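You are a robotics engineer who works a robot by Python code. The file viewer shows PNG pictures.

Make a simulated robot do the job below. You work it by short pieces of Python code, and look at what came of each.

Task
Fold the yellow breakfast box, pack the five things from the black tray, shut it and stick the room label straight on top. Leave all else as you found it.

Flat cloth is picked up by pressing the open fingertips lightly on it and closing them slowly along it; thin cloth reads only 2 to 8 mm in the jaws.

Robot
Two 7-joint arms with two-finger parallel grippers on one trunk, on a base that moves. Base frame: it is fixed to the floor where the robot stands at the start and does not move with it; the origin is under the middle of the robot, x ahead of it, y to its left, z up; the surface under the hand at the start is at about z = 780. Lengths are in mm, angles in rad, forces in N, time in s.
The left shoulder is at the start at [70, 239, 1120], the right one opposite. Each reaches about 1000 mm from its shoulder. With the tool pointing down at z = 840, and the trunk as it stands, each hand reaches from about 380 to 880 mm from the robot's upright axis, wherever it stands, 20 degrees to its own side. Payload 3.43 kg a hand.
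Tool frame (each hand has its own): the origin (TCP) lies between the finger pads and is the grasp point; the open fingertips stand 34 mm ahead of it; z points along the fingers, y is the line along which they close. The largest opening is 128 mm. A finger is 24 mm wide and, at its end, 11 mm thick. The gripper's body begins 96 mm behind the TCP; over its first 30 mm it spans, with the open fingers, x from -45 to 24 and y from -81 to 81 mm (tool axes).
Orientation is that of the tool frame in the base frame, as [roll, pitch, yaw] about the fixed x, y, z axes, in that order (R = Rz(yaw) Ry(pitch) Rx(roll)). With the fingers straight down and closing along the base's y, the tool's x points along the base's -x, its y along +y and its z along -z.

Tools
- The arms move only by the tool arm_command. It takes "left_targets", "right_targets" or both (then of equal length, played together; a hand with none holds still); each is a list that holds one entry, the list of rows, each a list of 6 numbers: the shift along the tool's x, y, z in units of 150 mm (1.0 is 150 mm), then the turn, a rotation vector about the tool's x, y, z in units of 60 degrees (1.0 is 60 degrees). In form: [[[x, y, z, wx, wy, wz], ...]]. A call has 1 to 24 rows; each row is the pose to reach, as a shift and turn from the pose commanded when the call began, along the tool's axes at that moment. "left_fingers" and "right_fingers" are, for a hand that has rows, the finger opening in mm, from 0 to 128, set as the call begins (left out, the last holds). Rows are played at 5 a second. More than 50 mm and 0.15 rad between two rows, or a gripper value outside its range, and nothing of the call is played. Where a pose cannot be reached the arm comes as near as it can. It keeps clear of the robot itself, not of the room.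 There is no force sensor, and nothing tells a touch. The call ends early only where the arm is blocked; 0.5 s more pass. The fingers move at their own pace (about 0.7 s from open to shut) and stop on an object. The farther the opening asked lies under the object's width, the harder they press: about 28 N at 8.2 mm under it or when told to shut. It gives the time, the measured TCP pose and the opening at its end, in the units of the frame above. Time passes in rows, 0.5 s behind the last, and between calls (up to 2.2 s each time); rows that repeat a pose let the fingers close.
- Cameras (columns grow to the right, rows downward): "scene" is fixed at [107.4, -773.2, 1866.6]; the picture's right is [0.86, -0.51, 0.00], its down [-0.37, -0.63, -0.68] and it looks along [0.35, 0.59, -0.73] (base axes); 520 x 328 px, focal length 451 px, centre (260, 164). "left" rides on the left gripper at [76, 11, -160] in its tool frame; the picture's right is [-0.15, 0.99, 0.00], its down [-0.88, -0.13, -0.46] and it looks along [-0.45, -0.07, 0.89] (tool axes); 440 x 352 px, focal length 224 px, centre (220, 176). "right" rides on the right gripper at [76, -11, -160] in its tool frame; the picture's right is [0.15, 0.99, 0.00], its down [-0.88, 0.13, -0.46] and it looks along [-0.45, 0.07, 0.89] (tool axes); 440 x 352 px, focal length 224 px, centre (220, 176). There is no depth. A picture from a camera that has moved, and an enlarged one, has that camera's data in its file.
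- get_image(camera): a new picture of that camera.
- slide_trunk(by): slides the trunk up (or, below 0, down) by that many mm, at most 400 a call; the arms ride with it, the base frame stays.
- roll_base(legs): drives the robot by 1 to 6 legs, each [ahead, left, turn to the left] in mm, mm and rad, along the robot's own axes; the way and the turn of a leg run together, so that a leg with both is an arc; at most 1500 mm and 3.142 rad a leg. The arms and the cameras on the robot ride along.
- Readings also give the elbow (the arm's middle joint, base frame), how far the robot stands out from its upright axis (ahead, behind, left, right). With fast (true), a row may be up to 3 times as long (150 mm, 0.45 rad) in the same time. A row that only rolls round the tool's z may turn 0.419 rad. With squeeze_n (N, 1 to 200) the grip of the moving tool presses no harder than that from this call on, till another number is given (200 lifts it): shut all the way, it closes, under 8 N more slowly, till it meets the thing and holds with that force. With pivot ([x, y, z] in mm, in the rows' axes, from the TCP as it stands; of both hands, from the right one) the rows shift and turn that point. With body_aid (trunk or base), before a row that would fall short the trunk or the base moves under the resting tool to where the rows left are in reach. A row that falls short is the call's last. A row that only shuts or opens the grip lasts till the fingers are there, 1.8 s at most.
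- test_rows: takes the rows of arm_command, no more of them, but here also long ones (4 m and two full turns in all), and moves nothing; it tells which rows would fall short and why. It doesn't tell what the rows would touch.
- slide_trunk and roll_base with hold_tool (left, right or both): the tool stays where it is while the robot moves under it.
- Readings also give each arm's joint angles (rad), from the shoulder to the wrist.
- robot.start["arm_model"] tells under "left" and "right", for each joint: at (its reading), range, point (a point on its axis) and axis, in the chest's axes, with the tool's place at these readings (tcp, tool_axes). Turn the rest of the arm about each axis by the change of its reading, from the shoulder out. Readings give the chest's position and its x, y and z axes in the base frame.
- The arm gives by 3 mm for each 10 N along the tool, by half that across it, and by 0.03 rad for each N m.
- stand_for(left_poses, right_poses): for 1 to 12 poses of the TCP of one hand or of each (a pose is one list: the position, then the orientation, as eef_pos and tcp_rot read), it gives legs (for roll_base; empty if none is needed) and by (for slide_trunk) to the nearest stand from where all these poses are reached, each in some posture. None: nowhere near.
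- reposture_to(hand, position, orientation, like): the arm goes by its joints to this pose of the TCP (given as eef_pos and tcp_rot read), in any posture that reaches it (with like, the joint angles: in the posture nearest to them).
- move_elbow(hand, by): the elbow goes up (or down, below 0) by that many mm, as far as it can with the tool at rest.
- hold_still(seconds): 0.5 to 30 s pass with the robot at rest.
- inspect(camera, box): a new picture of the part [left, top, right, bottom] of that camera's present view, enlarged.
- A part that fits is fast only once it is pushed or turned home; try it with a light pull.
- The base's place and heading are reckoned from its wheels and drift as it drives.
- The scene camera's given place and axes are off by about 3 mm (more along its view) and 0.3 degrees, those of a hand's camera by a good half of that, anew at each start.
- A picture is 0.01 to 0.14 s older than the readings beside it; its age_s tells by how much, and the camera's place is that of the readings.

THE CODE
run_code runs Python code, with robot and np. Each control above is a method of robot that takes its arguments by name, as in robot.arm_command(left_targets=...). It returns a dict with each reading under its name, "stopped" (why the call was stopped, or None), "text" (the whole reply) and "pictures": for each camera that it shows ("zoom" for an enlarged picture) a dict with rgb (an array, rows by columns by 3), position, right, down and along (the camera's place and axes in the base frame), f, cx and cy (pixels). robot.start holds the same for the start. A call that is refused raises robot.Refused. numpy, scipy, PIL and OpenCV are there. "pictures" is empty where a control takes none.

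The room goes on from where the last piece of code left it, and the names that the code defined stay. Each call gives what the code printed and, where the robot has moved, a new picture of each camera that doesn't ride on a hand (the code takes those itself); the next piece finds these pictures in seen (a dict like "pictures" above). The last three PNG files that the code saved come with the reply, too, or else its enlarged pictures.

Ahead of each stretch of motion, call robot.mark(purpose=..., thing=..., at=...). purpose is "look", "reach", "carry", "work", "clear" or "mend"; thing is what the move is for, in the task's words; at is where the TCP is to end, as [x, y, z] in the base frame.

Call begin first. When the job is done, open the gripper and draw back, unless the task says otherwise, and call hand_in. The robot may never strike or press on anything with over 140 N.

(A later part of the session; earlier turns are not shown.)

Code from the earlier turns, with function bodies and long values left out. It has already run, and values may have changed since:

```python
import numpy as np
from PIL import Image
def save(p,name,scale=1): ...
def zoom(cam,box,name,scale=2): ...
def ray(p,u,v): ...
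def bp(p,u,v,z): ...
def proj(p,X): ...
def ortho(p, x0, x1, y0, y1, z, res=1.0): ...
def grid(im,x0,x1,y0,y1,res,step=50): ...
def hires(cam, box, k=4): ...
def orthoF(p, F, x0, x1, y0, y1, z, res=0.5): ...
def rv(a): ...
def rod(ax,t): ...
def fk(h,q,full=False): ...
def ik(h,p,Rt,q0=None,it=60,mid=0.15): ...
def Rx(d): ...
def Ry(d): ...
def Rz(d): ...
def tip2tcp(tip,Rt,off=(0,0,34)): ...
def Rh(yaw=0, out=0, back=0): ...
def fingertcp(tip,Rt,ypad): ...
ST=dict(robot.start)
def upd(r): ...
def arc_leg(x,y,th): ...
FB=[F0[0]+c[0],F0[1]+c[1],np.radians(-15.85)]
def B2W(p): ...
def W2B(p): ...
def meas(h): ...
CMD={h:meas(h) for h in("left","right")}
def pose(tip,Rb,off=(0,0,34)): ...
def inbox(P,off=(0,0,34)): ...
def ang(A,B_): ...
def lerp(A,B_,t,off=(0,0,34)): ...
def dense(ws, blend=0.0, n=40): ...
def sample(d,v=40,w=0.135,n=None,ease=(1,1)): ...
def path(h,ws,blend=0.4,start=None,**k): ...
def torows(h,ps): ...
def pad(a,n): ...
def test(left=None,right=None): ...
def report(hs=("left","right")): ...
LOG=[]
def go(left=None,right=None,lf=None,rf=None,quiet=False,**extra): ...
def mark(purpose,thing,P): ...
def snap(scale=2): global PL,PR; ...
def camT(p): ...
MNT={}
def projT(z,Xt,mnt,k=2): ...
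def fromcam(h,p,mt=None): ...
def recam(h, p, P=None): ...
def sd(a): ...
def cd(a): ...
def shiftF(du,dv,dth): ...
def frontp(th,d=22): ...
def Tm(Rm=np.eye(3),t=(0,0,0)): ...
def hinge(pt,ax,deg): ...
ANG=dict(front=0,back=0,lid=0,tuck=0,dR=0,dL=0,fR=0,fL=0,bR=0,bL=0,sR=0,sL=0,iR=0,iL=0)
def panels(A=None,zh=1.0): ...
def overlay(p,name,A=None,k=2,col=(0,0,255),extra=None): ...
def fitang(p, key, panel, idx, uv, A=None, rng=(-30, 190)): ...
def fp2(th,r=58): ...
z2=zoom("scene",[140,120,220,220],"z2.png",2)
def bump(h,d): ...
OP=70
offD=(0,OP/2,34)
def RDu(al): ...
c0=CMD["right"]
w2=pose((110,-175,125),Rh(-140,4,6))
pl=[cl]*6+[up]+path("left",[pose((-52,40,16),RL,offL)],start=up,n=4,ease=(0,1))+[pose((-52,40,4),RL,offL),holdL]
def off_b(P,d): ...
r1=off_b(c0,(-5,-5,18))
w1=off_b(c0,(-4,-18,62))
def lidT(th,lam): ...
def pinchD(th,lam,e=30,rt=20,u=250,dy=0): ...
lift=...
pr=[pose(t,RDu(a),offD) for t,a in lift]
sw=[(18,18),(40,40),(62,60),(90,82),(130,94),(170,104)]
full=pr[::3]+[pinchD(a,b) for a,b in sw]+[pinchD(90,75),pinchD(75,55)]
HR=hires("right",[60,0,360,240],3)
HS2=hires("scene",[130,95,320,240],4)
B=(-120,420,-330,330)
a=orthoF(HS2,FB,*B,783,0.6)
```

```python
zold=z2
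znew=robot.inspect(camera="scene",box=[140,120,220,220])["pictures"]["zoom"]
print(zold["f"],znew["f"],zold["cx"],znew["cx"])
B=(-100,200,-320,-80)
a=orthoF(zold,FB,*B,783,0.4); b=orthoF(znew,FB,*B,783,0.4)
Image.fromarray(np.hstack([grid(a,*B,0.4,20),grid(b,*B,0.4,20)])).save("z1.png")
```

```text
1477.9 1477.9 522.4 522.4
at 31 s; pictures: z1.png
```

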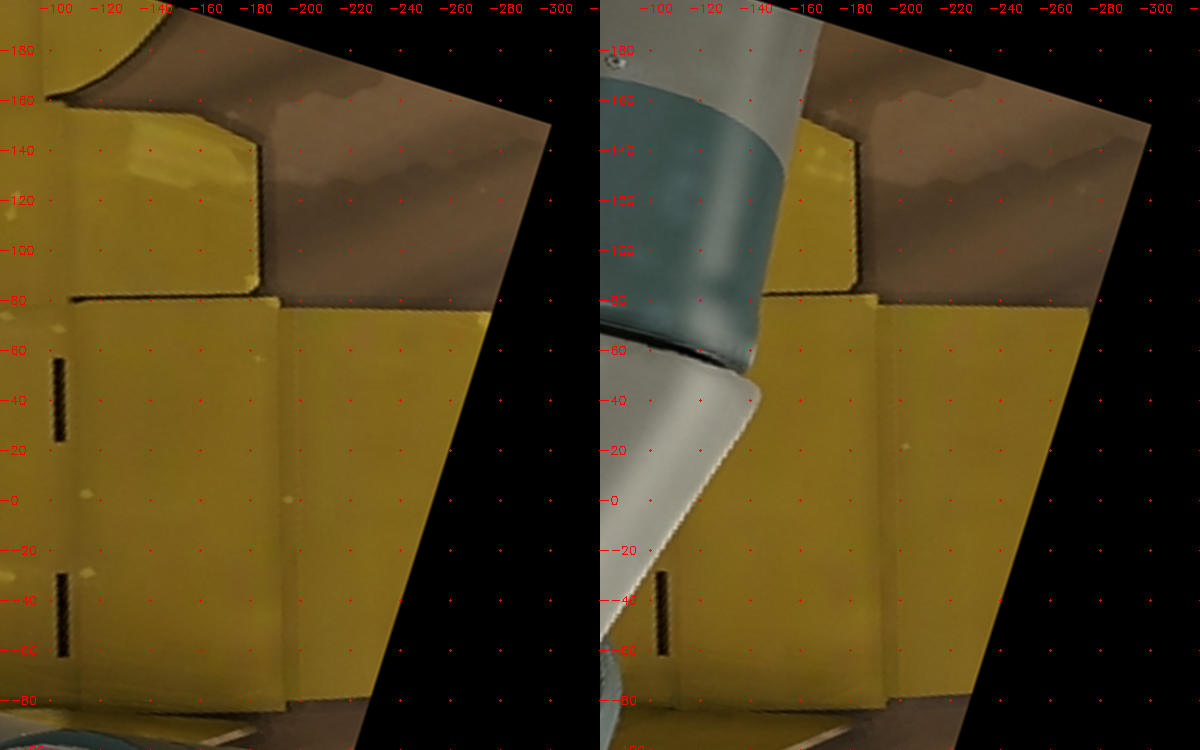

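```python
def chest(): return np.array(ST["chest position"],float),np.array(ST["chest axes"],float).T
def ikw(h,P,q0=None):
    c,Rc=chest(); q,ep,er,mg,pts=ik(h,Rc.T@(P[0]-c),Rc.T@P[1],ST[h+"_joint angles"] if q0 is None else q0)
    return q,ep,er,mg,(Rc@pts.T).T+c
def ikpath(h,ps,every=1):
    q=None
    for i,P in enumerate(ps):
        q,ep,er,mg,pts=ikw(h,P,q)
        if i%every==0 or i==len(ps)-1: print(i,"e %.1f %.2f m %.2f"%(ep,er,mg),q.round(2),"elb",W2B(pts[3]).round(0))
CMD["right"]=meas("right")
shiftF(0.2,0.3,0.28)
def RDb(al,be): return RDu(al)@Ry(be)
print(RDb(40,12)[:,2].round(2))
ve=-185.8; U=246
lift=[((U,ve-4,4),8,0),((U,ve-3,-0.5),8,0),((U,ve+1,-0.5),8,0),((U,ve+4,-0.5),8,0),((U,ve+7,3.5),12,0),((U,ve+10,8),19,1),((U,ve+12.5,13),26,4),((U,ve+15,18),33,7),((U,ve+17.5,23),40,10),((U,ve+22,28),47,12),((U,ve+28,33),52,12)]
pr0=path("right",[pose((U,ve-8,14),RDb(8,0),offD)],ease=(1,0))
pr=pr0+[pose(t,RDb(a,b),offD) for t,a,b in lift]
print(len(pr0)); ikpath("right",pr+[pinchD(32,32,35,u=246)],2)
test(right=pr)
```

```text
[ 0.21  0.63 -0.75]
6
0 e 0.4 0.00 m 0.21 [ 1.32  0.21 -1.18  0.25 -1.2   1.48 -0.13] elb [ -81. -295.  301.]
2 e 0.0 0.00 m 0.52 [ 1.34  0.28 -1.31  0.55 -1.35  1.4   0.13] elb [ -87. -322.  306.]
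4 e 0.0 0.00 m 0.61 [ 1.39  0.25 -1.44  0.64 -1.49  1.4   0.3 ] elb [ -80. -307.  320.]
6 e 0.0 0.00 m 0.60 [ 1.4   0.2  -1.51  0.64 -1.56  1.4   0.36] elb [ -76. -287.  321.]
8 e 0.0 0.00 m 0.59 [ 1.39  0.19 -1.51  0.63 -1.56  1.39  0.36] elb [ -75. -282.  319.]
10 e 0.0 0.00 m 0.60 [ 1.39  0.21 -1.48  0.64 -1.52  1.39  0.34] elb [ -77. -291.  317.]
12 e 0.0 0.00 m 0.72 [ 1.33  0.35 -1.35  0.8  -1.42  1.29  0.31] elb [ -97. -351.  300.]
14 e 0.0 0.00 m 0.85 [ 1.23  0.48 -1.22  0.94 -1.3   1.15  0.27] elb [-127. -400.  271.]
16 e 0.0 0.00 m 0.88 [ 1.15  0.5  -1.1   0.92 -1.16  1.13  0.17] elb [-141. -409.  247.]
17 e 0.0 0.00 m 1.04 [ 1.03  0.64 -1.    1.25 -1.17  0.96 -0.15] elb [-188. -460.  222.]
n 17 every row is in reach
at 31 s; pictures: scene
```

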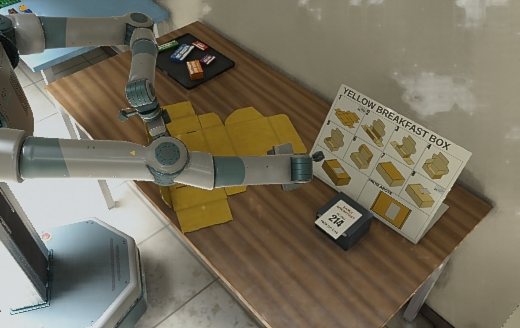

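```python
mark("mend","yellow breakfast box, lid flap",pr0[-1])
r=go(right=pr0)
HR=hires("right",[120,0,340,240],3)
P=fromcam("right",HR,(np.array([76,-11,-160.]),MNT["right"][1])); print("cam-derived minus cmd",(rod((0,0,1),-FB[2])@(P[0]-CMD["right"][0])).round(1))
B=(140,380,-260,-60)
Image.fromarray(grid(orthoF(recam("right",HR),FB,*B,783,0.25),*B,0.25,10)).save("z2.png")
```

```text
EXTRA: ["right joints allow a turn about the tool's z of: [2.618, -3.316]"]
left tip [-40.8  40.5   4.6] meas-cmd [-0.8  0.5  7. ] rot [ 0.002 -0.008  0.009] open 109.6 q [ 1.3   0.39 -1.61  2.1  -2.07  1.62 -1.36]
right tip [ 243.9 -160.1   19.4] meas-cmd [-2.  -1.   0.6] rot [-0.     0.002 -0.006] open 70.4 q [ 1.44  0.25 -1.57  0.73 -1.51  1.4   0.41]
cam-derived minus cmd [-1.8 -1.1  0.4]
at 32 s; pictures: scene, z2.png
```

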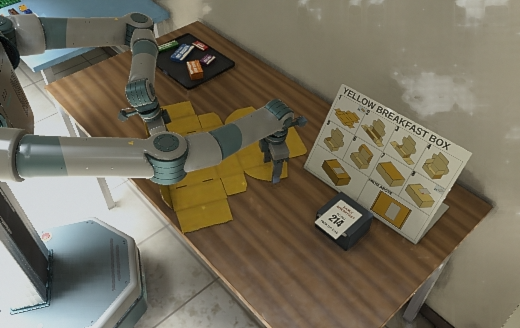

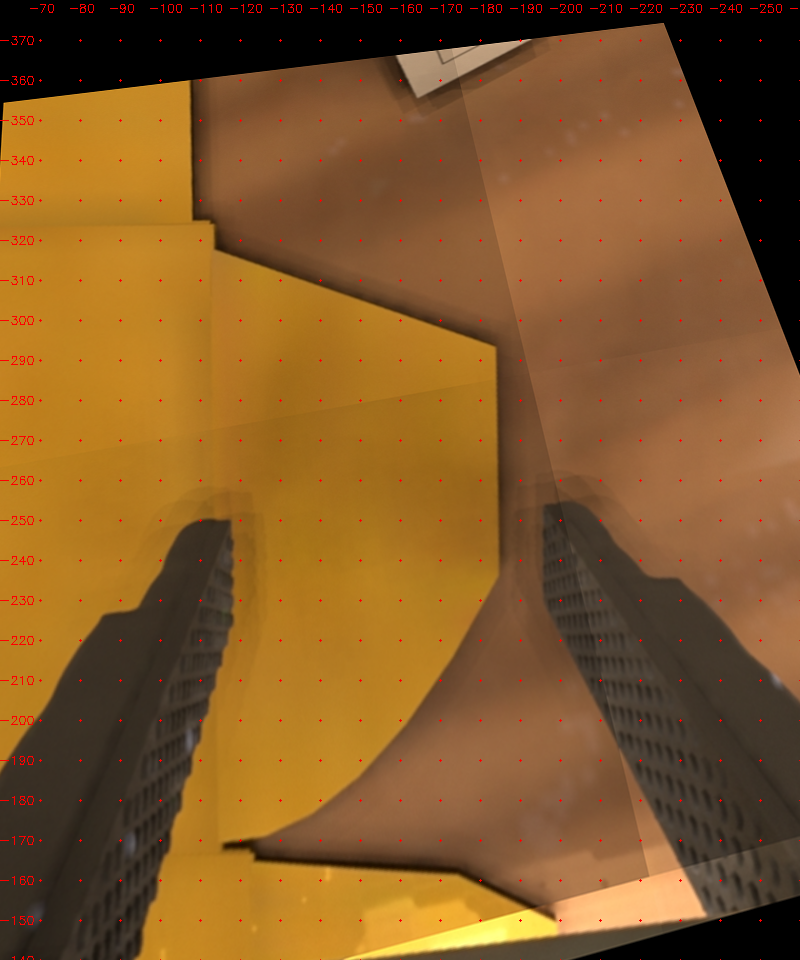

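```python
bump("right",(-2,-1,0.5))
ve=-185.6; U=247
lift=[((U,ve-5,5),8,0),((U,ve-3,-1),8,0),((U,ve+1.5,-1),8,0),((U,ve+4.5,-1),8,0),((U,ve+7.5,3.5),12,0),((U,ve+10.5,8),19,1),((U,ve+13,13),26,4),((U,ve+15.5,18),33,7),((U,ve+18,23),40,10),((U,ve+22,28),47,12),((U,ve+28,33),52,12)]
pr=[pose(t,RDb(a,b),offD) for t,a,b in lift]
mark("mend","yellow breakfast box, lid flap",pr[-1])
r=go(right=pr); snap()
```

```text
EXTRA: ["right joints allow a turn about the tool's z of: [2.967, -3.142]"]
left tip [-39.1  41.6   5.1] meas-cmd [0.8 1.6 7.5] rot [ 0.001 -0.013  0.011] open 109.6 q [ 1.3   0.39 -1.61  2.1  -2.07  1.62 -1.36]
right tip [ 247.7 -135.4   60.6] meas-cmd [0.6 0.9 0.1] rot [-0.007 -0.002 -0.004] open 70.4 q [ 1.18  0.52 -1.16  0.96 -1.12  1.09  0.18]
at 35 s; pictures: scene, l.png, r.png
```

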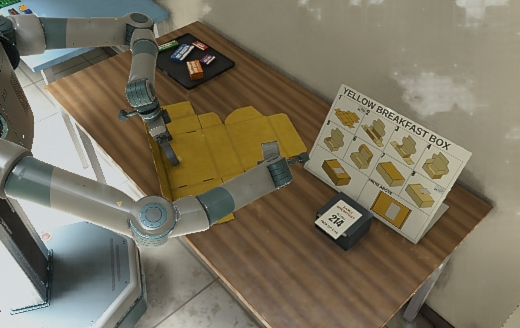

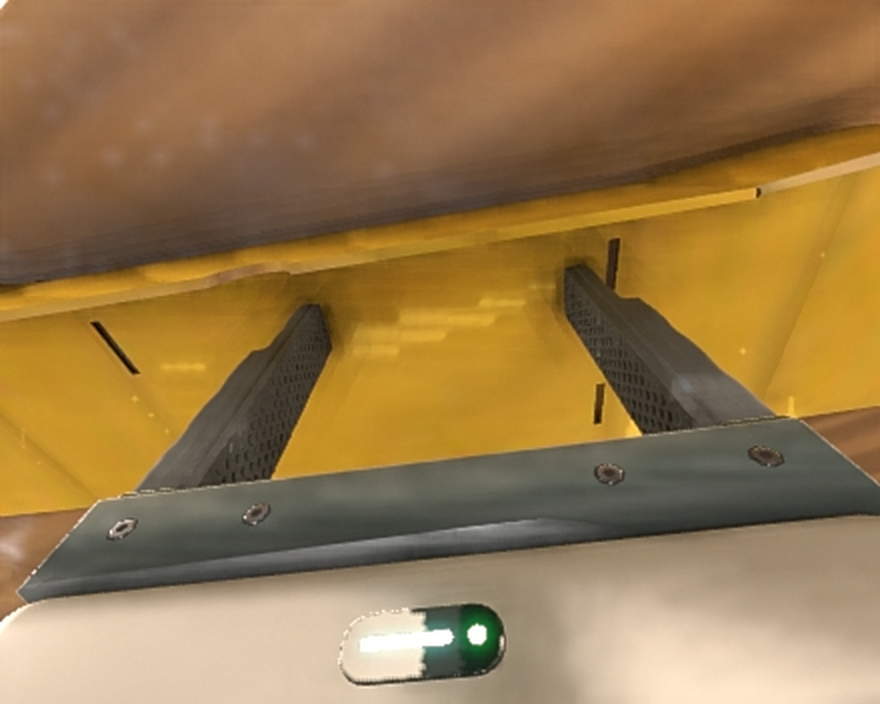

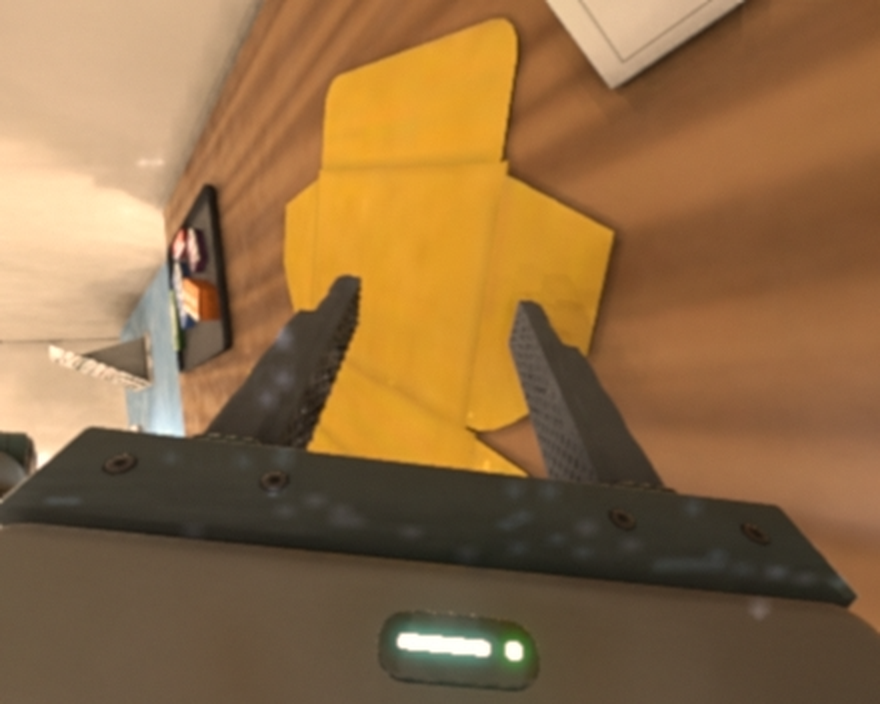

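```python
HS3=hires("scene",[130,95,320,240],4)
B=(-20,420,-120,330)
a=orthoF(HS2,FB,*B,783,0.5); b=orthoF(HS3,FB,*B,783,0.5)
Image.fromarray(np.hstack([grid(a,*B,0.5,20),grid(b,*B,0.5,20)])).save("z1.png")
```

```text
at 35 s; pictures: z1.png
```

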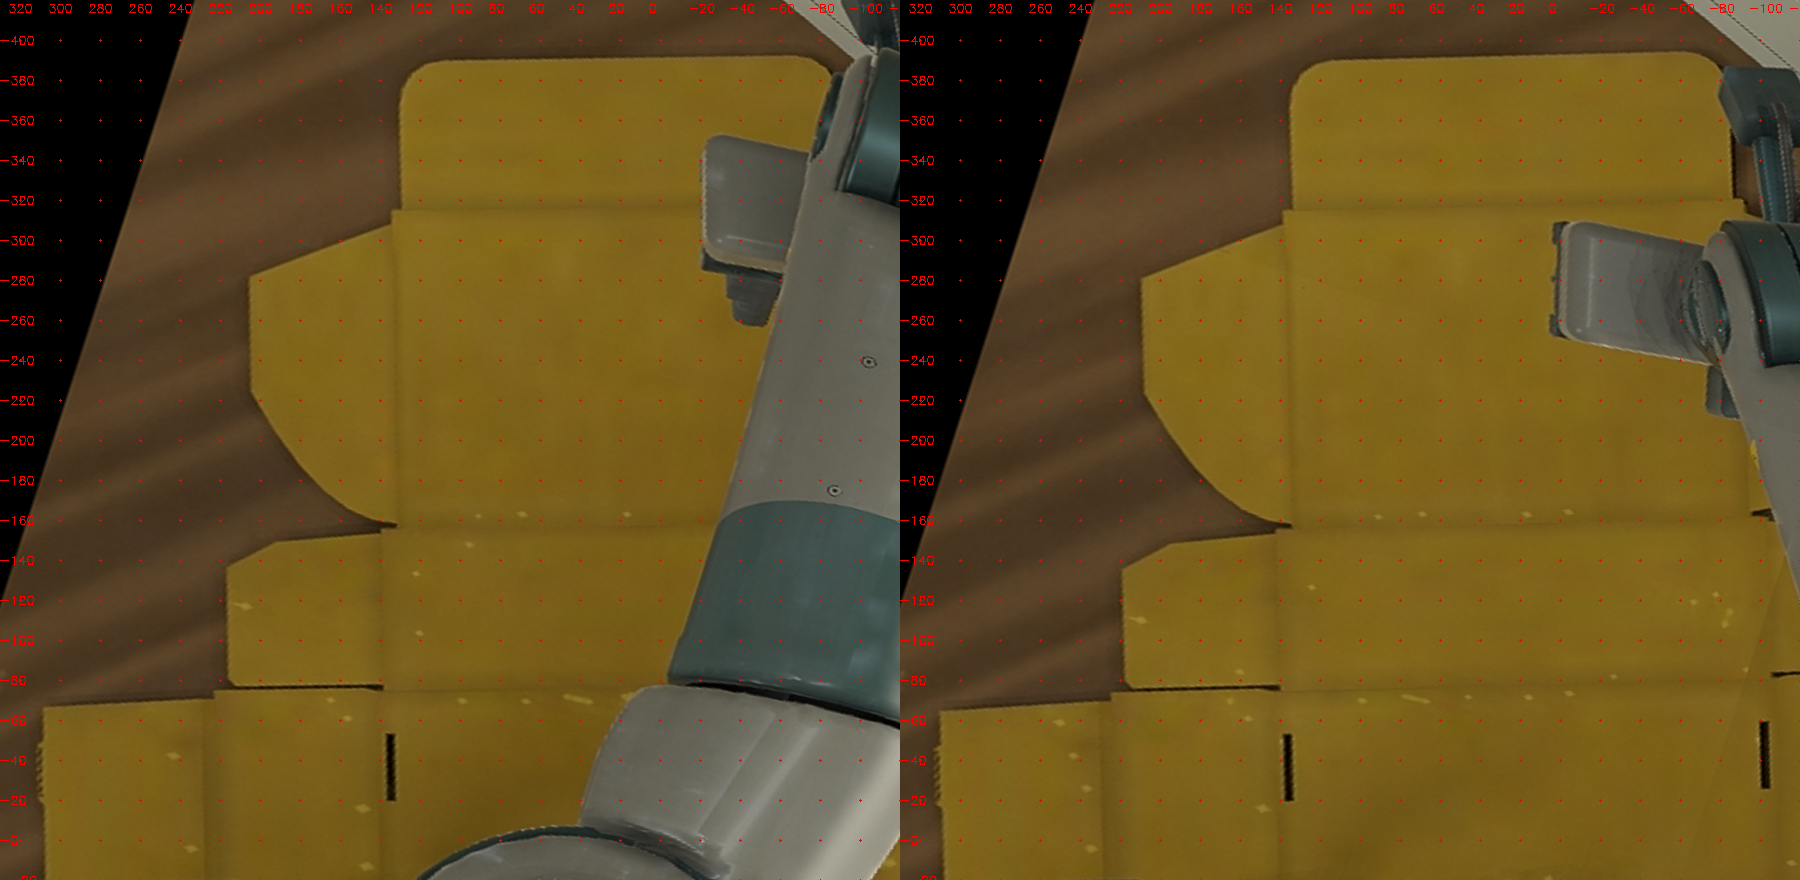

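```python
shiftF(0.5,1.0,0.55)
robot.mark(purpose="mend",thing="yellow breakfast box, lid flap",at=[float(x) for x in ST["right_eef_pos"]])
r=upd(robot.roll_base(legs=[[45,0,0]],hold_tool="both")); print(r["text"]); report()
```

```text
time_s: 36.8
left_eef_pos: [391.3, 286.8, 818.3]
left_tcp_rot: [3.141, 0.222, 2.924]
left_opening: 109.6
left_joint angles: [1.281, 0.375, -1.628, 2.222, -2.094, 1.677, -1.243]
left_elbow: [491.9, 599.9, 1050.3]
right_eef_pos: [625.5, 26.5, 861.0]
right_tcp_rot: [-2.223, -0.131, -0.391]
right_opening: 70.4
right_joint angles: [1.124, 0.641, -1.175, 1.222, -1.155, 1.002, 0.309]
right_elbow: [199.0, -187.9, 1022.7]
trunk travel left (down, up): [-648.0, 292.0]
robot x, y, heading: [-56.4, 377.5, -0.283]
stands out: [822.0, 299.0, 433.0, 555.0]
chest position: [-52.4, 376.8, 1167.4]
chest axes: [[0.9609, -0.2769, -0.0033], [0.2769, 0.9609, 0.0005], [0.003, -0.0014, 1.0]]
left tip [-39.4  40.4   5.1] meas-cmd [0.6 1.1 7.5] rot [ 0.    -0.013  0.009] open 109.6 q [ 1.28  0.38 -1.63  2.22 -2.09  1.68 -1.24]
right tip [ 244.3 -138.7   60.5] meas-cmd [-1.1  0.7 -0.1] rot [-0.    -0.003 -0.004] open 70.4 q [ 1.12  0.64 -1.18  1.22 -1.16  1.    0.31]
at 37 s; pictures: scene
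```

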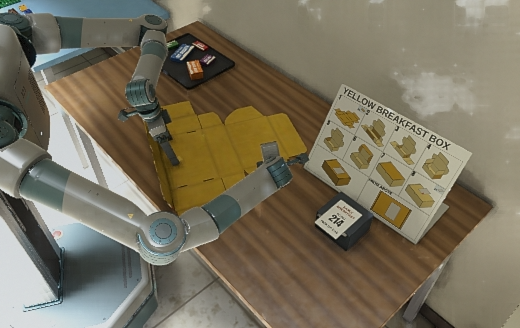

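```python
TL=16
RW=Rh(90,0,TL); print(RW.T.round(2))
def wallp(r,v=15,tl=TL): return pose((-82-r*sd(tl),v,1.5+r*cd(tl)),Rh(90,0,tl))
cl=CMD["left"]; up=off_b(cl,(0,0,20))
pl=[up]+path("left",[pose((-50,32,115),Rh(40,0,12)),wallp(120),wallp(14)],start=up,v=36,ease=(0,1),blend=0.45)
for P in pl: print(inbox(P,(0,25,34))[0].round(0),inbox(P,(0,-25,34))[0].round(0))
preR=pose((252,-207,46),RDu(68))
pr=path("right",[preR],n=7)
ikpath("right",pr+[pinchD(a,b,e,u=252) for a,b,e in((22,22,22),(60,58,20),(90,82,18),(130,94,15),(170,100,12))][:],2)
test(left=pl,right=pr)
```

```text
[[-0.   -1.   -0.  ]
 [-0.96  0.   -0.28]
 [ 0.28  0.   -0.96]]
[-40.  64.  17.] [-41.  14.  17.]
[-45.  63.  35.] [-39.  13.  36.]
[-50.  61.  53.] [-38.  12.  55.]
[-55.  58.  70.] [-37.  12.  74.]
[-61.  55.  85.] [-37.  12.  91.]
[-68.  52.  97.] [-39.  12. 103.]
[-77.  47. 104.] [-42.  12. 112.]
[-87.  43. 109.] [-48.  12. 118.]
[-97.  38. 110.] [-55.  13. 121.]
[-109.   32.  110.] [-64.  13. 122.]
[-119.   26.  108.] [-72.  14. 121.]
[-127.   20.  101.] [-80.  14. 114.]
[-129.   15.   75.] [-81.  15.  89.]
[-119.   15.   41.] [-71.  15.  54.]
[-113.   15.   18.] [-65.  15.  32.]
[-110.   15.    8.] [-62.  15.  22.]
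0 e 0.0 0.00 m 0.95 [ 1.12  0.61 -1.15  1.13 -1.1   1.06  0.23] elb [-131. -453.  239.]
2 e 0.0 0.00 m 0.75 [ 1.11  0.55 -1.09  0.87 -0.97  1.26  0.01] elb [-118. -430.  232.]
4 e 0.0 0.00 m 0.35 [ 1.18  0.39 -1.06  0.38 -0.9   1.56 -0.25] elb [ -80. -371.  246.]
6 e 18.9 0.01 m 0.35 [ 1.16  0.4  -0.99  0.38 -0.92  1.62 -0.25] elb [ -84. -376.  241.]
8 e 0.0 0.00 m 0.96 [ 0.74  0.75 -0.71  1.55 -0.96  0.92 -0.68] elb [-231. -500.  161.]
10 e 0.0 0.00 m 0.61 [ 0.26  0.81 -0.39  1.9  -0.85  0.88 -1.39] elb [-363. -516.  102.]
11 e 0.0 0.00 m 0.66 [ 0.15  0.76 -0.34  1.86 -0.83  0.99 -1.63] elb [-394. -501.   78.]
n 16 right hand would fall short: row 6, 7, 8, 9, 10, 11, 12, 13, 14, 15, 16 (row 6: the arm is stretched; short by 3.0 mm and 0.017 rad; the last pose is in reach with the trunk moved by -50.0 mm; with body_aid the robot looks for a place from which the rows are in reach)
at 37 s; pictures: scene
```

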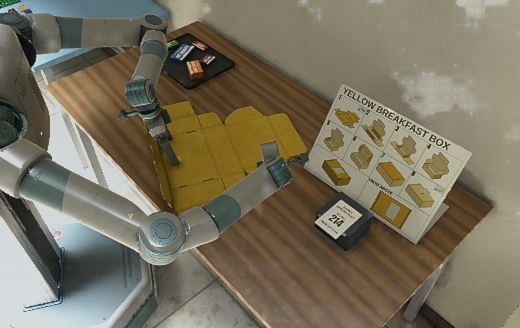

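```python
preR=pose((246,-204,46),RDb(65,9))
pr=path("right",[preR],n=7)
ikpath("right",[preR,pose((246,-165,46),RDb(65,4)),pose((246,-135,46),RDb(65,0))])
r=test(left=pl,right=pr)
if "every row" in r["text"]:
    mark("reach","yellow breakfast box, front wall",pl[-1])
    r=go(left=pl,right=pr,lf=50,rf=42); snap()
    overlay(recam("left",PL,meas("left")),"z1.png")
```

```text
0 e 0.0 0.00 m 0.70 [ 1.06  0.57 -1.03  0.78 -0.88  1.3  -0.1 ] elb [-129. -437.  218.]
1 e 0.0 0.00 m 0.63 [ 1.1   0.48 -1.06  0.69 -0.89  1.38 -0.11] elb [-105. -403.  224.]
2 e 0.0 0.00 m 0.54 [ 1.14  0.39 -1.08  0.57 -0.9   1.45 -0.13] elb [ -84. -369.  232.]
n 16 every row is in reach
EXTRA: ["left joints allow a turn about the tool's z of: [4.189, -2.618]", "right joints allow a turn about the tool's z of: [3.316, -2.967]"]
left tip [-85.8  15.5  23.5] meas-cmd [-0.3  0.4  8.5] rot [ 0.001 -0.011  0.005] open 49.7 q [ 1.42  0.23 -1.78  2.34 -2.08  1.68  0.63]
right tip [ 245.4 -205.4   46. ] meas-cmd [-0.7 -1.3  0.1] rot [-0.004 -0.001 -0.004] open 41.5 q [ 1.04  0.59 -1.01  0.84 -0.9   1.28 -0.07]
at 41 s; pictures: scene, l.png, r.png, z1.png
```

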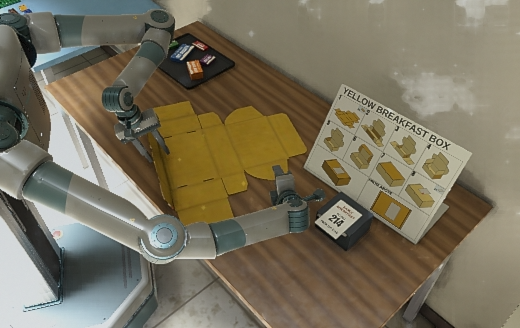

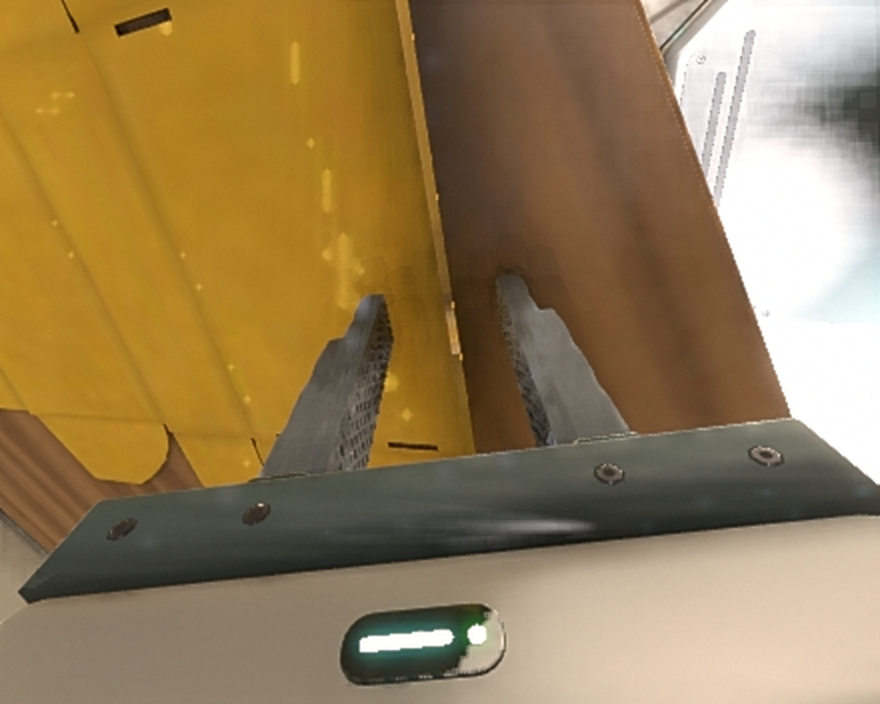

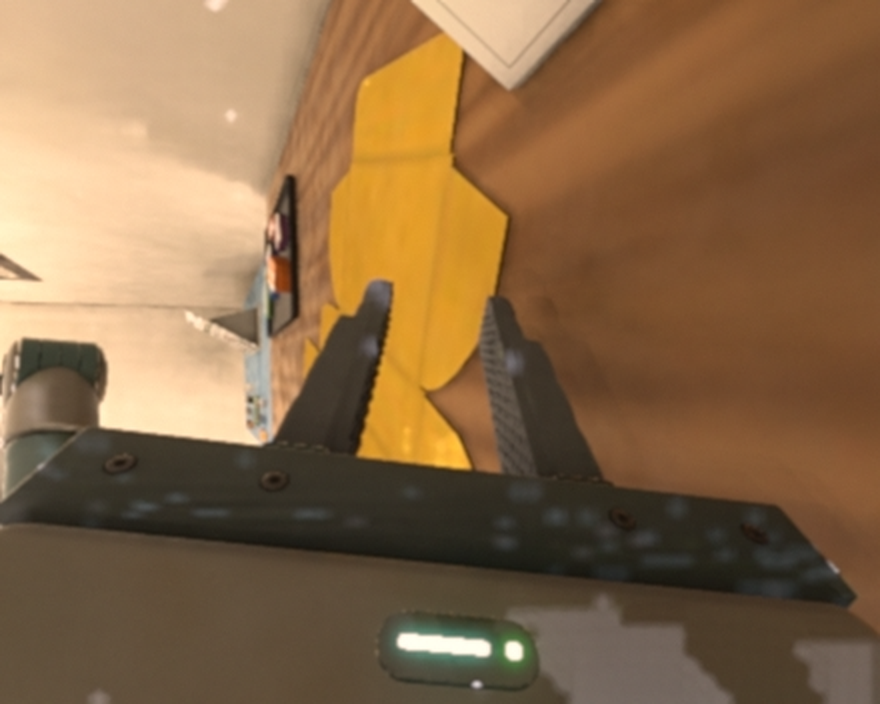

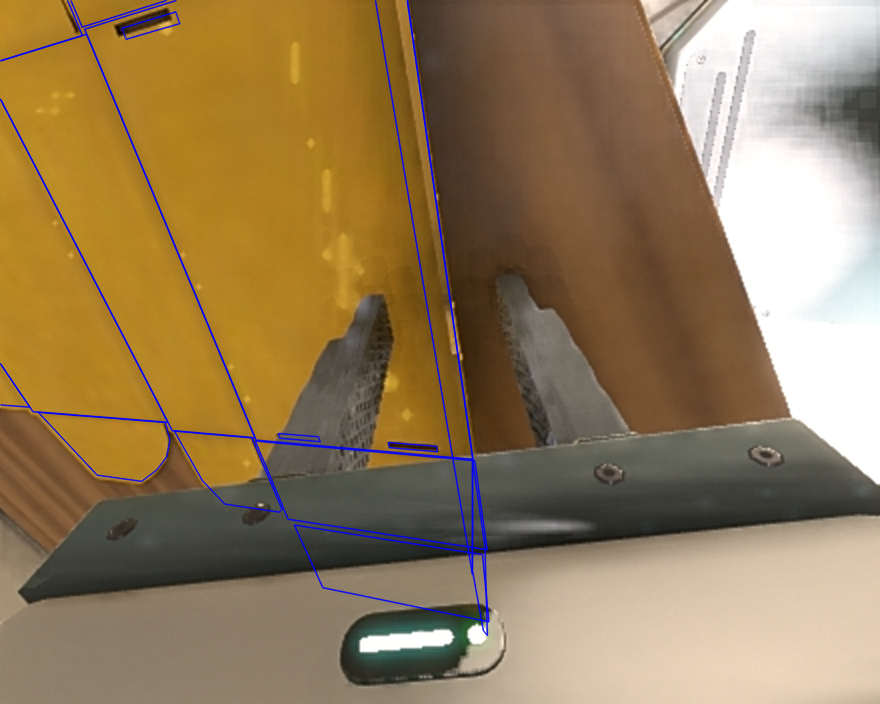

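```python
bump("left",(0,0.5,8.0)); ANG["front"]=74
G0=wallp(19,v=15.5)
def rollB(P,deg,pv=205,dz=0):
    Rm=rod((0,0,1),FB[2])@Rx(-deg)@rod((0,0,1),-FB[2]); c=B2W((0,pv,0))
    return c+Rm@(P[0]-c)+np.array([0,0,dz]),Rm@P[1]
pl=[G0,G0,G0]+[rollB(G0,d) for d in(1.5,4,6.5,8)]
mark("mend","yellow breakfast box, front wall",pl[-1])
r=go(left=pl,lf=0); snap()
z=zoom("scene",[140,90,320,230],"z1.png",2)
```

```text
EXTRA: ["left joints allow a turn about the tool's z of: [4.538, -2.618]"]
left tip [-88.3  19.   46.2] meas-cmd [-1.4 -1.5  0.2] rot [ 0.009 -0.009  0.007] open 2.8 q [ 1.43  0.32 -1.73  2.43 -2.13  1.61  0.64]
right tip [ 245.3 -204.9   46.1] meas-cmd [-0.9 -0.8  0.2] rot [-0.004 -0.001 -0.003] open 41.5 q [ 1.04  0.59 -1.01  0.84 -0.9   1.28 -0.07]
at 43 s; pictures: scene, l.png, r.png, z1.png
```

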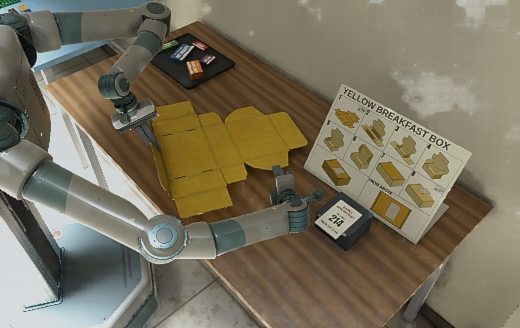

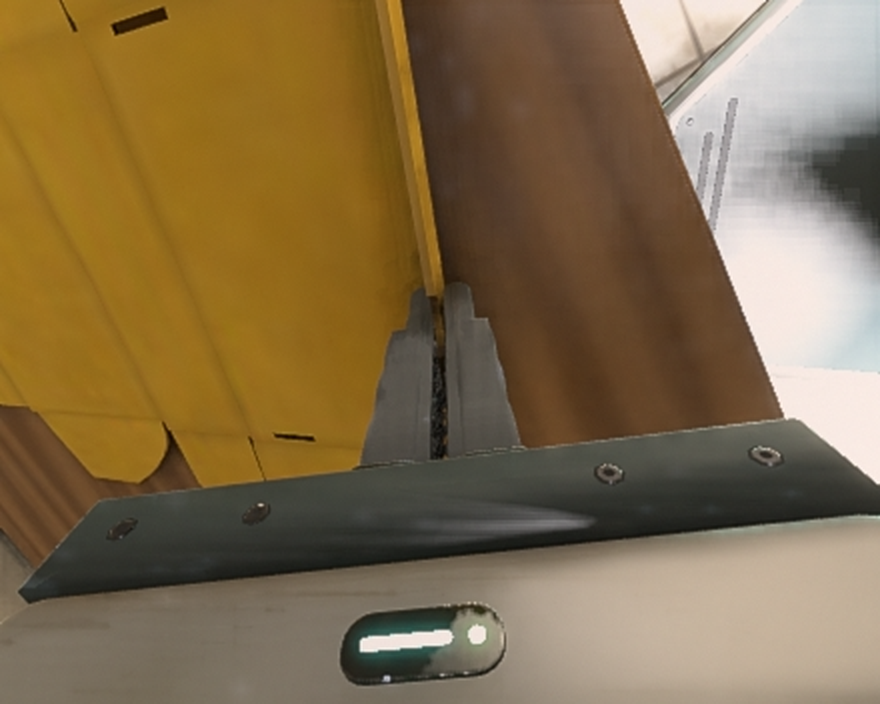

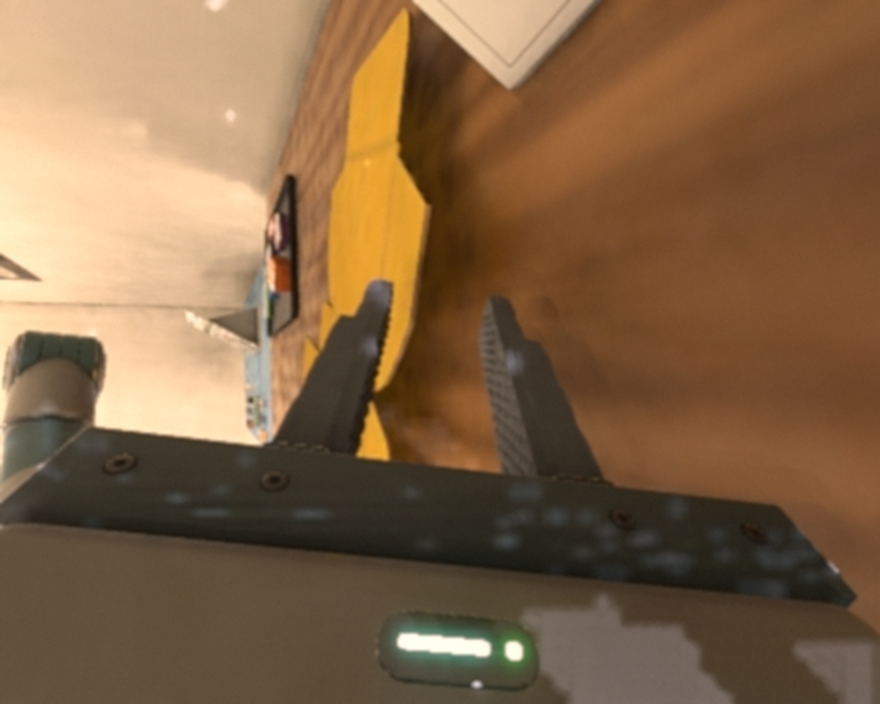

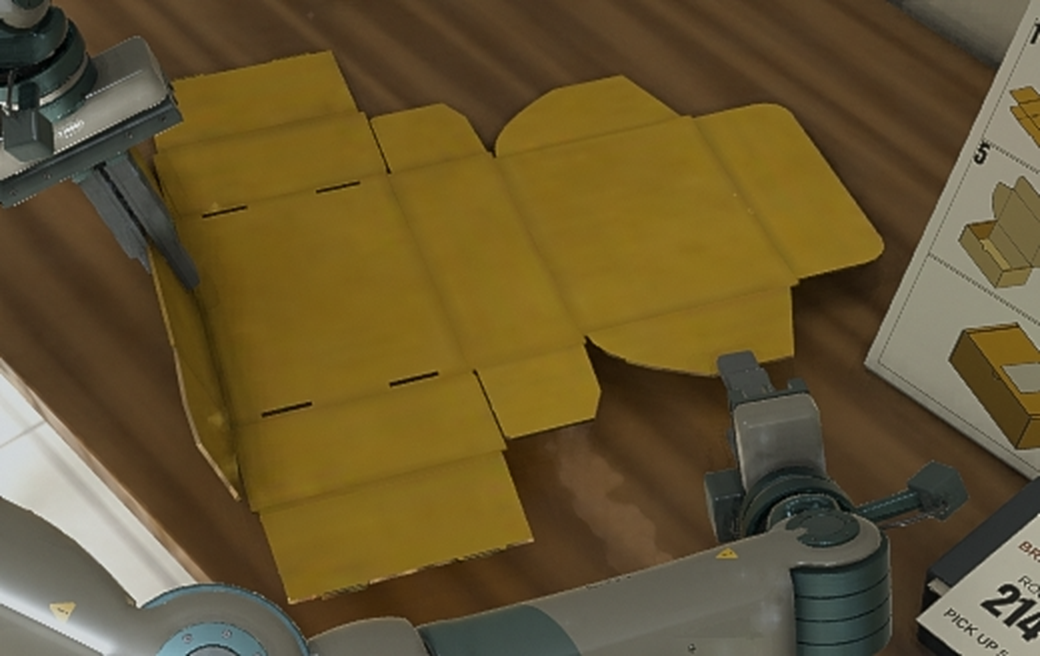

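```python
def hit(p,uv,axis,val):
    o,d=ray(p,*uv); o=W2B(o); d=rod((0,0,1),-FB[2])@d; return o+d*(val-o[axis])/d[axis]
z=zoom("right",[170,60,270,200],"z1.png",2)
PR0=recam("right",PR)
print(hit(PR0,(431/2,205/2),1,-183).round(1),hit(PR0,(411/2,335/2),1,-183).round(1),hit(PR0,(399/2,155/2),1,-112).round(1))
```

```text
[ 292.2 -183.    46.7] [ 228.2 -183.    48.2] [ 317.  -112.    38.3]
at 43 s; pictures: z1.png
```

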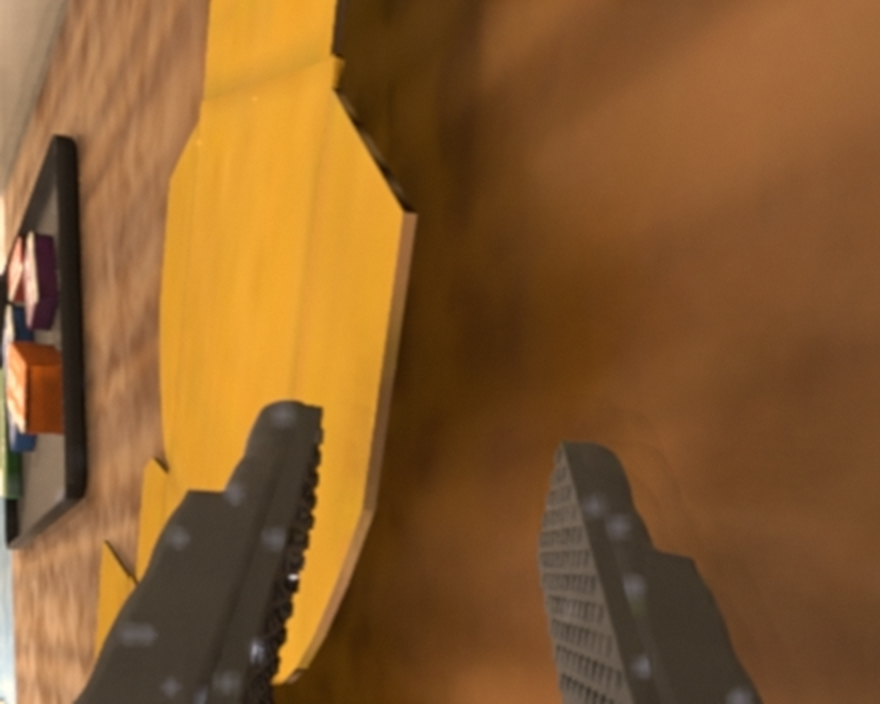

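```python
def gripD(s,th,lam,e=17): return rollB(pinchD(th,lam,e,rt=18,u=246),8*(1-s),dz=-7.5*(1-s))
P1=gripD(0,0,0); print(inbox(P1)[0].round(1))
pr=path("right",[pose((246,-175,47),RDb(65,5)),P1],v=22,ease=(1,1))
test(right=pr)
mark("reach","yellow breakfast box, lid flap",pr[-1])
r=go(right=pr)
r=go(right=[P1],rf=0); snap()
```

```text
[ 246.  -128.    46.1]
n 5 every row is in reach
EXTRA: ["right joints allow a turn about the tool's z of: [3.142, -2.967]"]
left tip [-87.1  21.7  45.6] meas-cmd [-0.3  1.5 -0.4] rot [ 0.002 -0.011  0.007] open 2.8 q [ 1.43  0.33 -1.73  2.44 -2.13  1.6   0.64]
right tip [ 244.8 -128.8   45.4] meas-cmd [-1.4 -0.8 -0.7] rot [-0.002 -0.005 -0.002] open 41.5 q [ 1.12  0.42 -1.06  0.69 -0.92  1.4  -0.08]
EXTRA: ["right joints allow a turn about the tool's z of: [3.142, -2.967]"]
left tip [-86.9  21.5  45.5] meas-cmd [-0.   1.5 -0.5] rot [-0.004 -0.009  0.008] open 2.8 q [ 1.43  0.33 -1.73  2.44 -2.14  1.6   0.64]
right tip [ 243.9 -126.8   45.4] meas-cmd [-2.2  1.2 -0.7] rot [-0.001 -0.001 -0.003] open 2.2 q [ 1.12  0.42 -1.06  0.69 -0.92  1.4  -0.08]
at 45 s; pictures: scene, l.png, r.png
```

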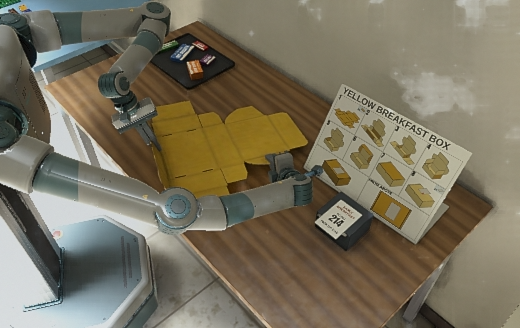

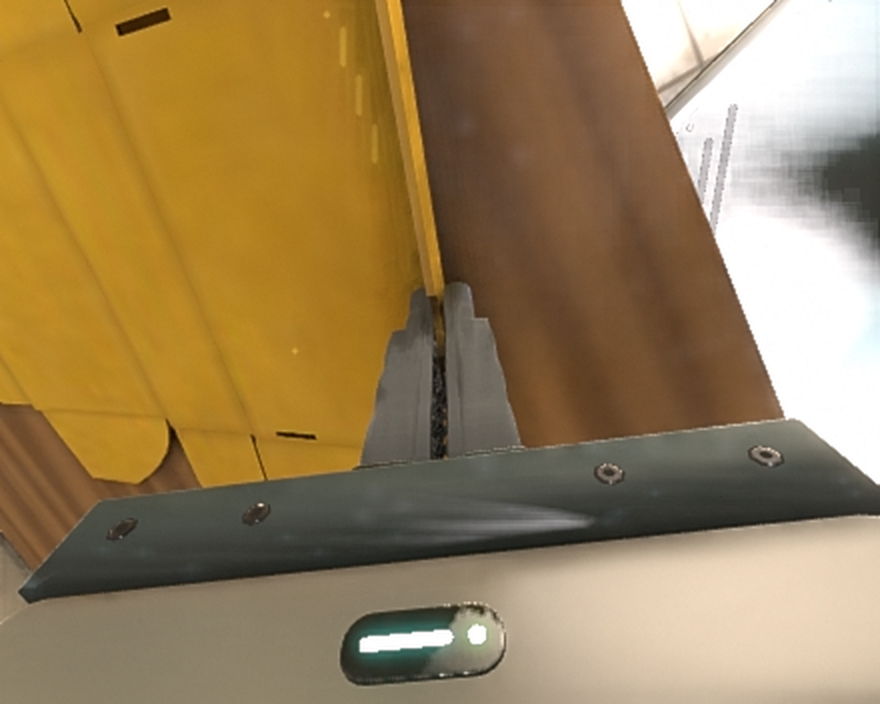

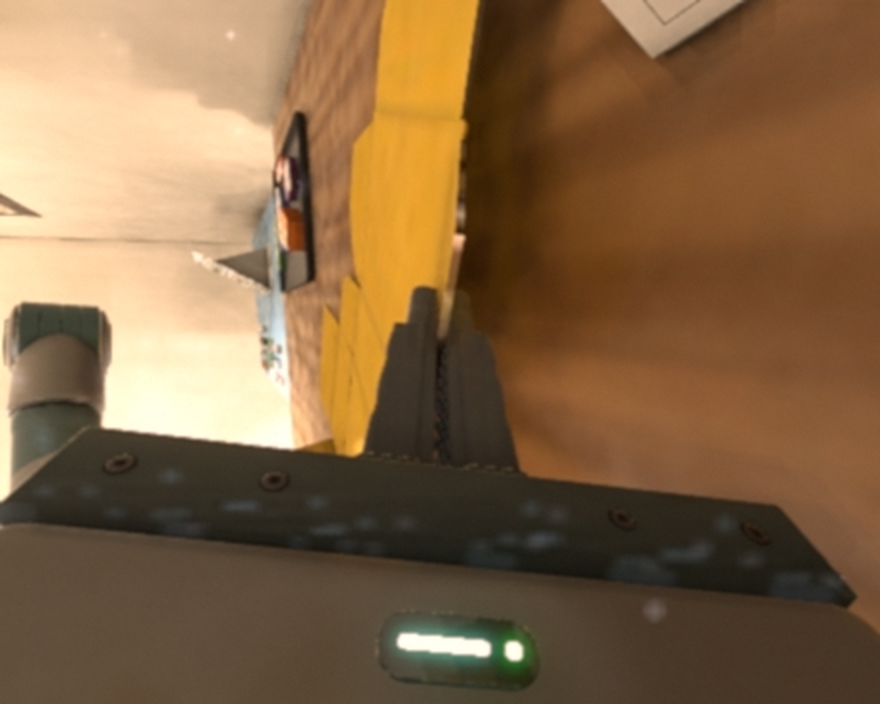

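```python
seq=[(0.15,3,3),(0.45,10,10),(0.75,17.5,17.5),(0.95,25,25),(1,33,32.5),(1,41,40),(1,49,47.5),(1,57,55),(1,66,62),(1,75,69),(1,85,76),(1,95,82),(1,101,85)]
pr=[gripD(s,a,b) for s,a,b in seq]
G1=off_b(G0,(0,0,-2.5))
pl=[rollB(G0,8*(1-s)) for s,a,b in seq[:4]]+[G1]
print(max(ang(a[1],b[1]) for a,b in zip([CMD["right"]]+pr,pr)))
test(left=pl,right=pr)
mark("work","yellow breakfast box, back wall",pr[-1])
r=go(left=pl,right=pr); snap()
z=zoom("scene",[130,60,310,230],"z1.png",2)
```

```text
0.1374293274164377
n 13 every row is in reach
EXTRA: ["left joints allow a turn about the tool's z of: [4.189, -2.618]", "right joints allow a turn about the tool's z of: [5.585, -2.094]"]
left tip [-90.5  16.   22.2] meas-cmd [-3.4  0.5  5. ] rot [ 0.    -0.003  0.001] open 2.8 q [ 1.42  0.23 -1.78  2.34 -2.08  1.67  0.63]
right tip [  67.3 -133.6  165.9] meas-cmd [-2.1 -1.2  1.3] rot [ 0.007 -0.024 -0.018] open 2.3 q [ 0.4   0.81 -0.47  1.86 -0.89  0.81 -1.19]
at 49 s; pictures: scene, l.png, r.png, z1.png
```

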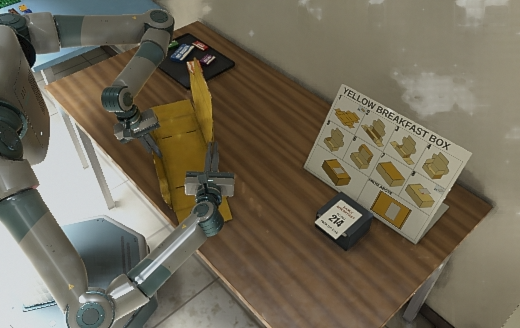

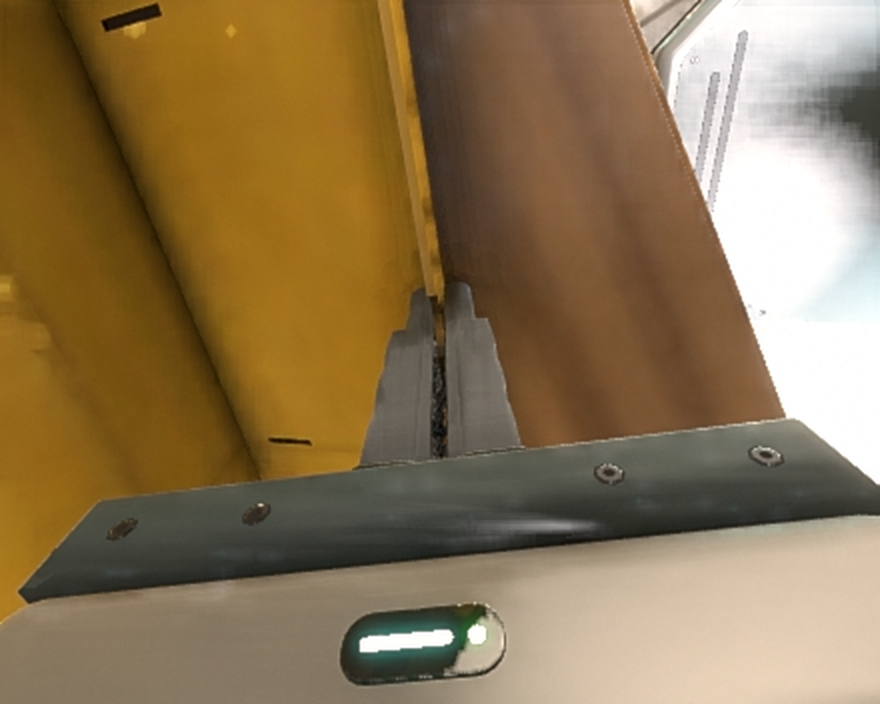

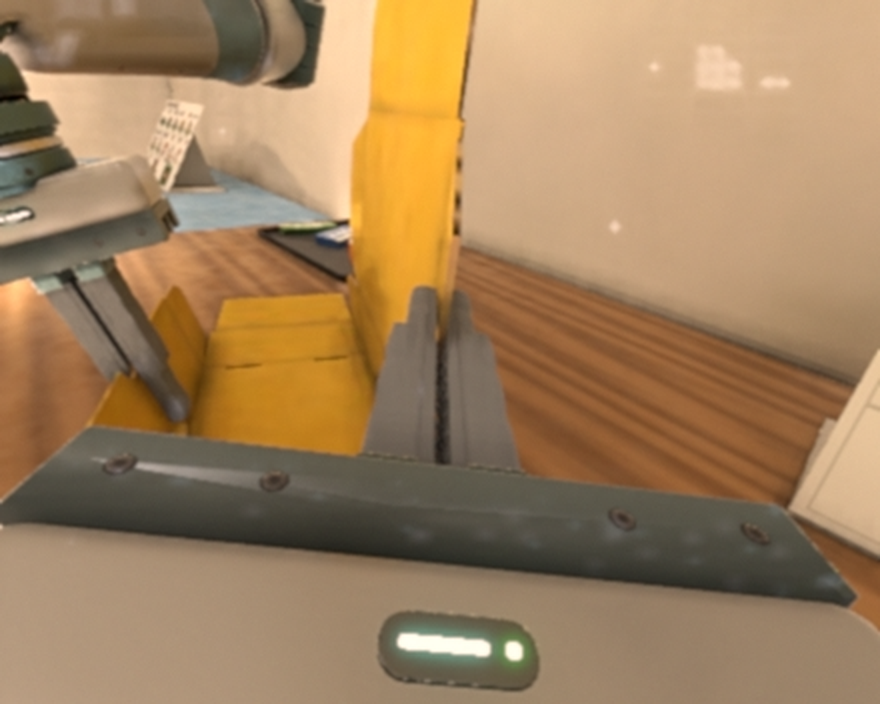

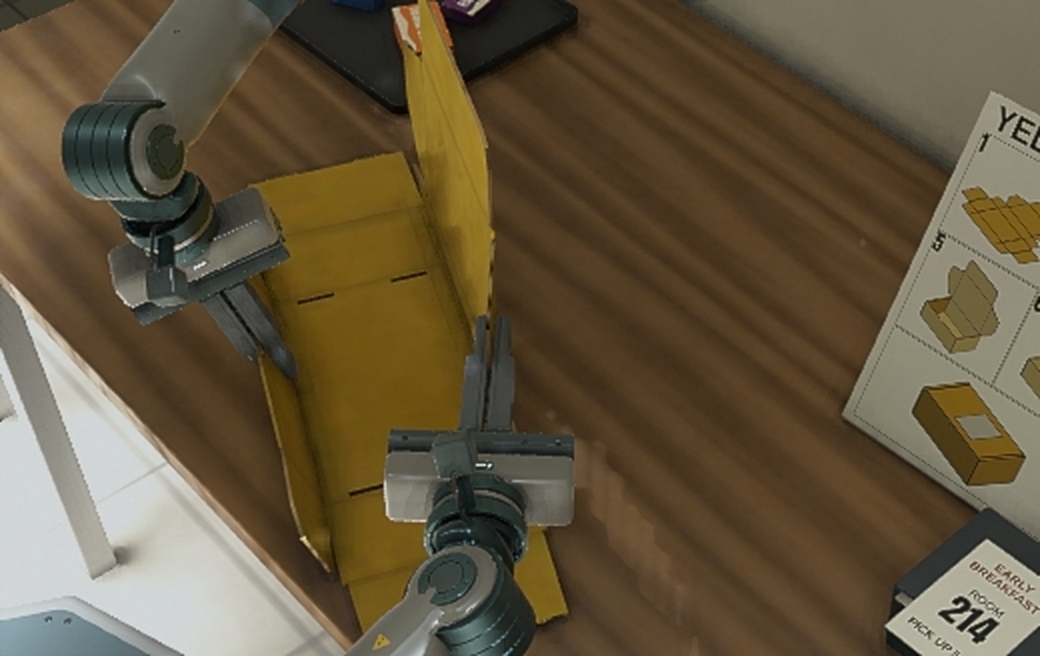

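```python
A=dict(back=101,lid=-16,dR=17)
overlay(recam("right",PR,meas("right")),"z1.png",A)
overlay(recam("left",PL,meas("left")),"z2.png",A)
seq=[(110,88),(121,91),(133,94),(145,96),(156,98),(165,99),(172,100),(174,100)]
pr=[gripD(1,a,b,np.interp(a,[100,170],[17,12])) for a,b in seq]
ikpath("right",pr,3); test(right=pr)
```

```text
0 e 0.0 0.00 m 0.66 [ 0.38  0.81 -0.46  1.86 -0.88  0.85 -1.24] elb [-332. -518.  111.]
3 e 0.0 0.00 m 0.62 [ 0.22  0.79 -0.37  1.89 -0.85  0.91 -1.48] elb [-376. -511.   89.]
6 e 0.0 0.00 m 0.67 [ 0.15  0.75 -0.35  1.84 -0.84  0.99 -1.64] elb [-393. -498.   73.]
7 e 0.0 0.00 m 0.68 [ 0.15  0.75 -0.35  1.83 -0.84  1.   -1.64] elb [-394. -497.   72.]
n 8 every row is in reach
at 49 s; pictures: scene, z1.png, z2.png
```

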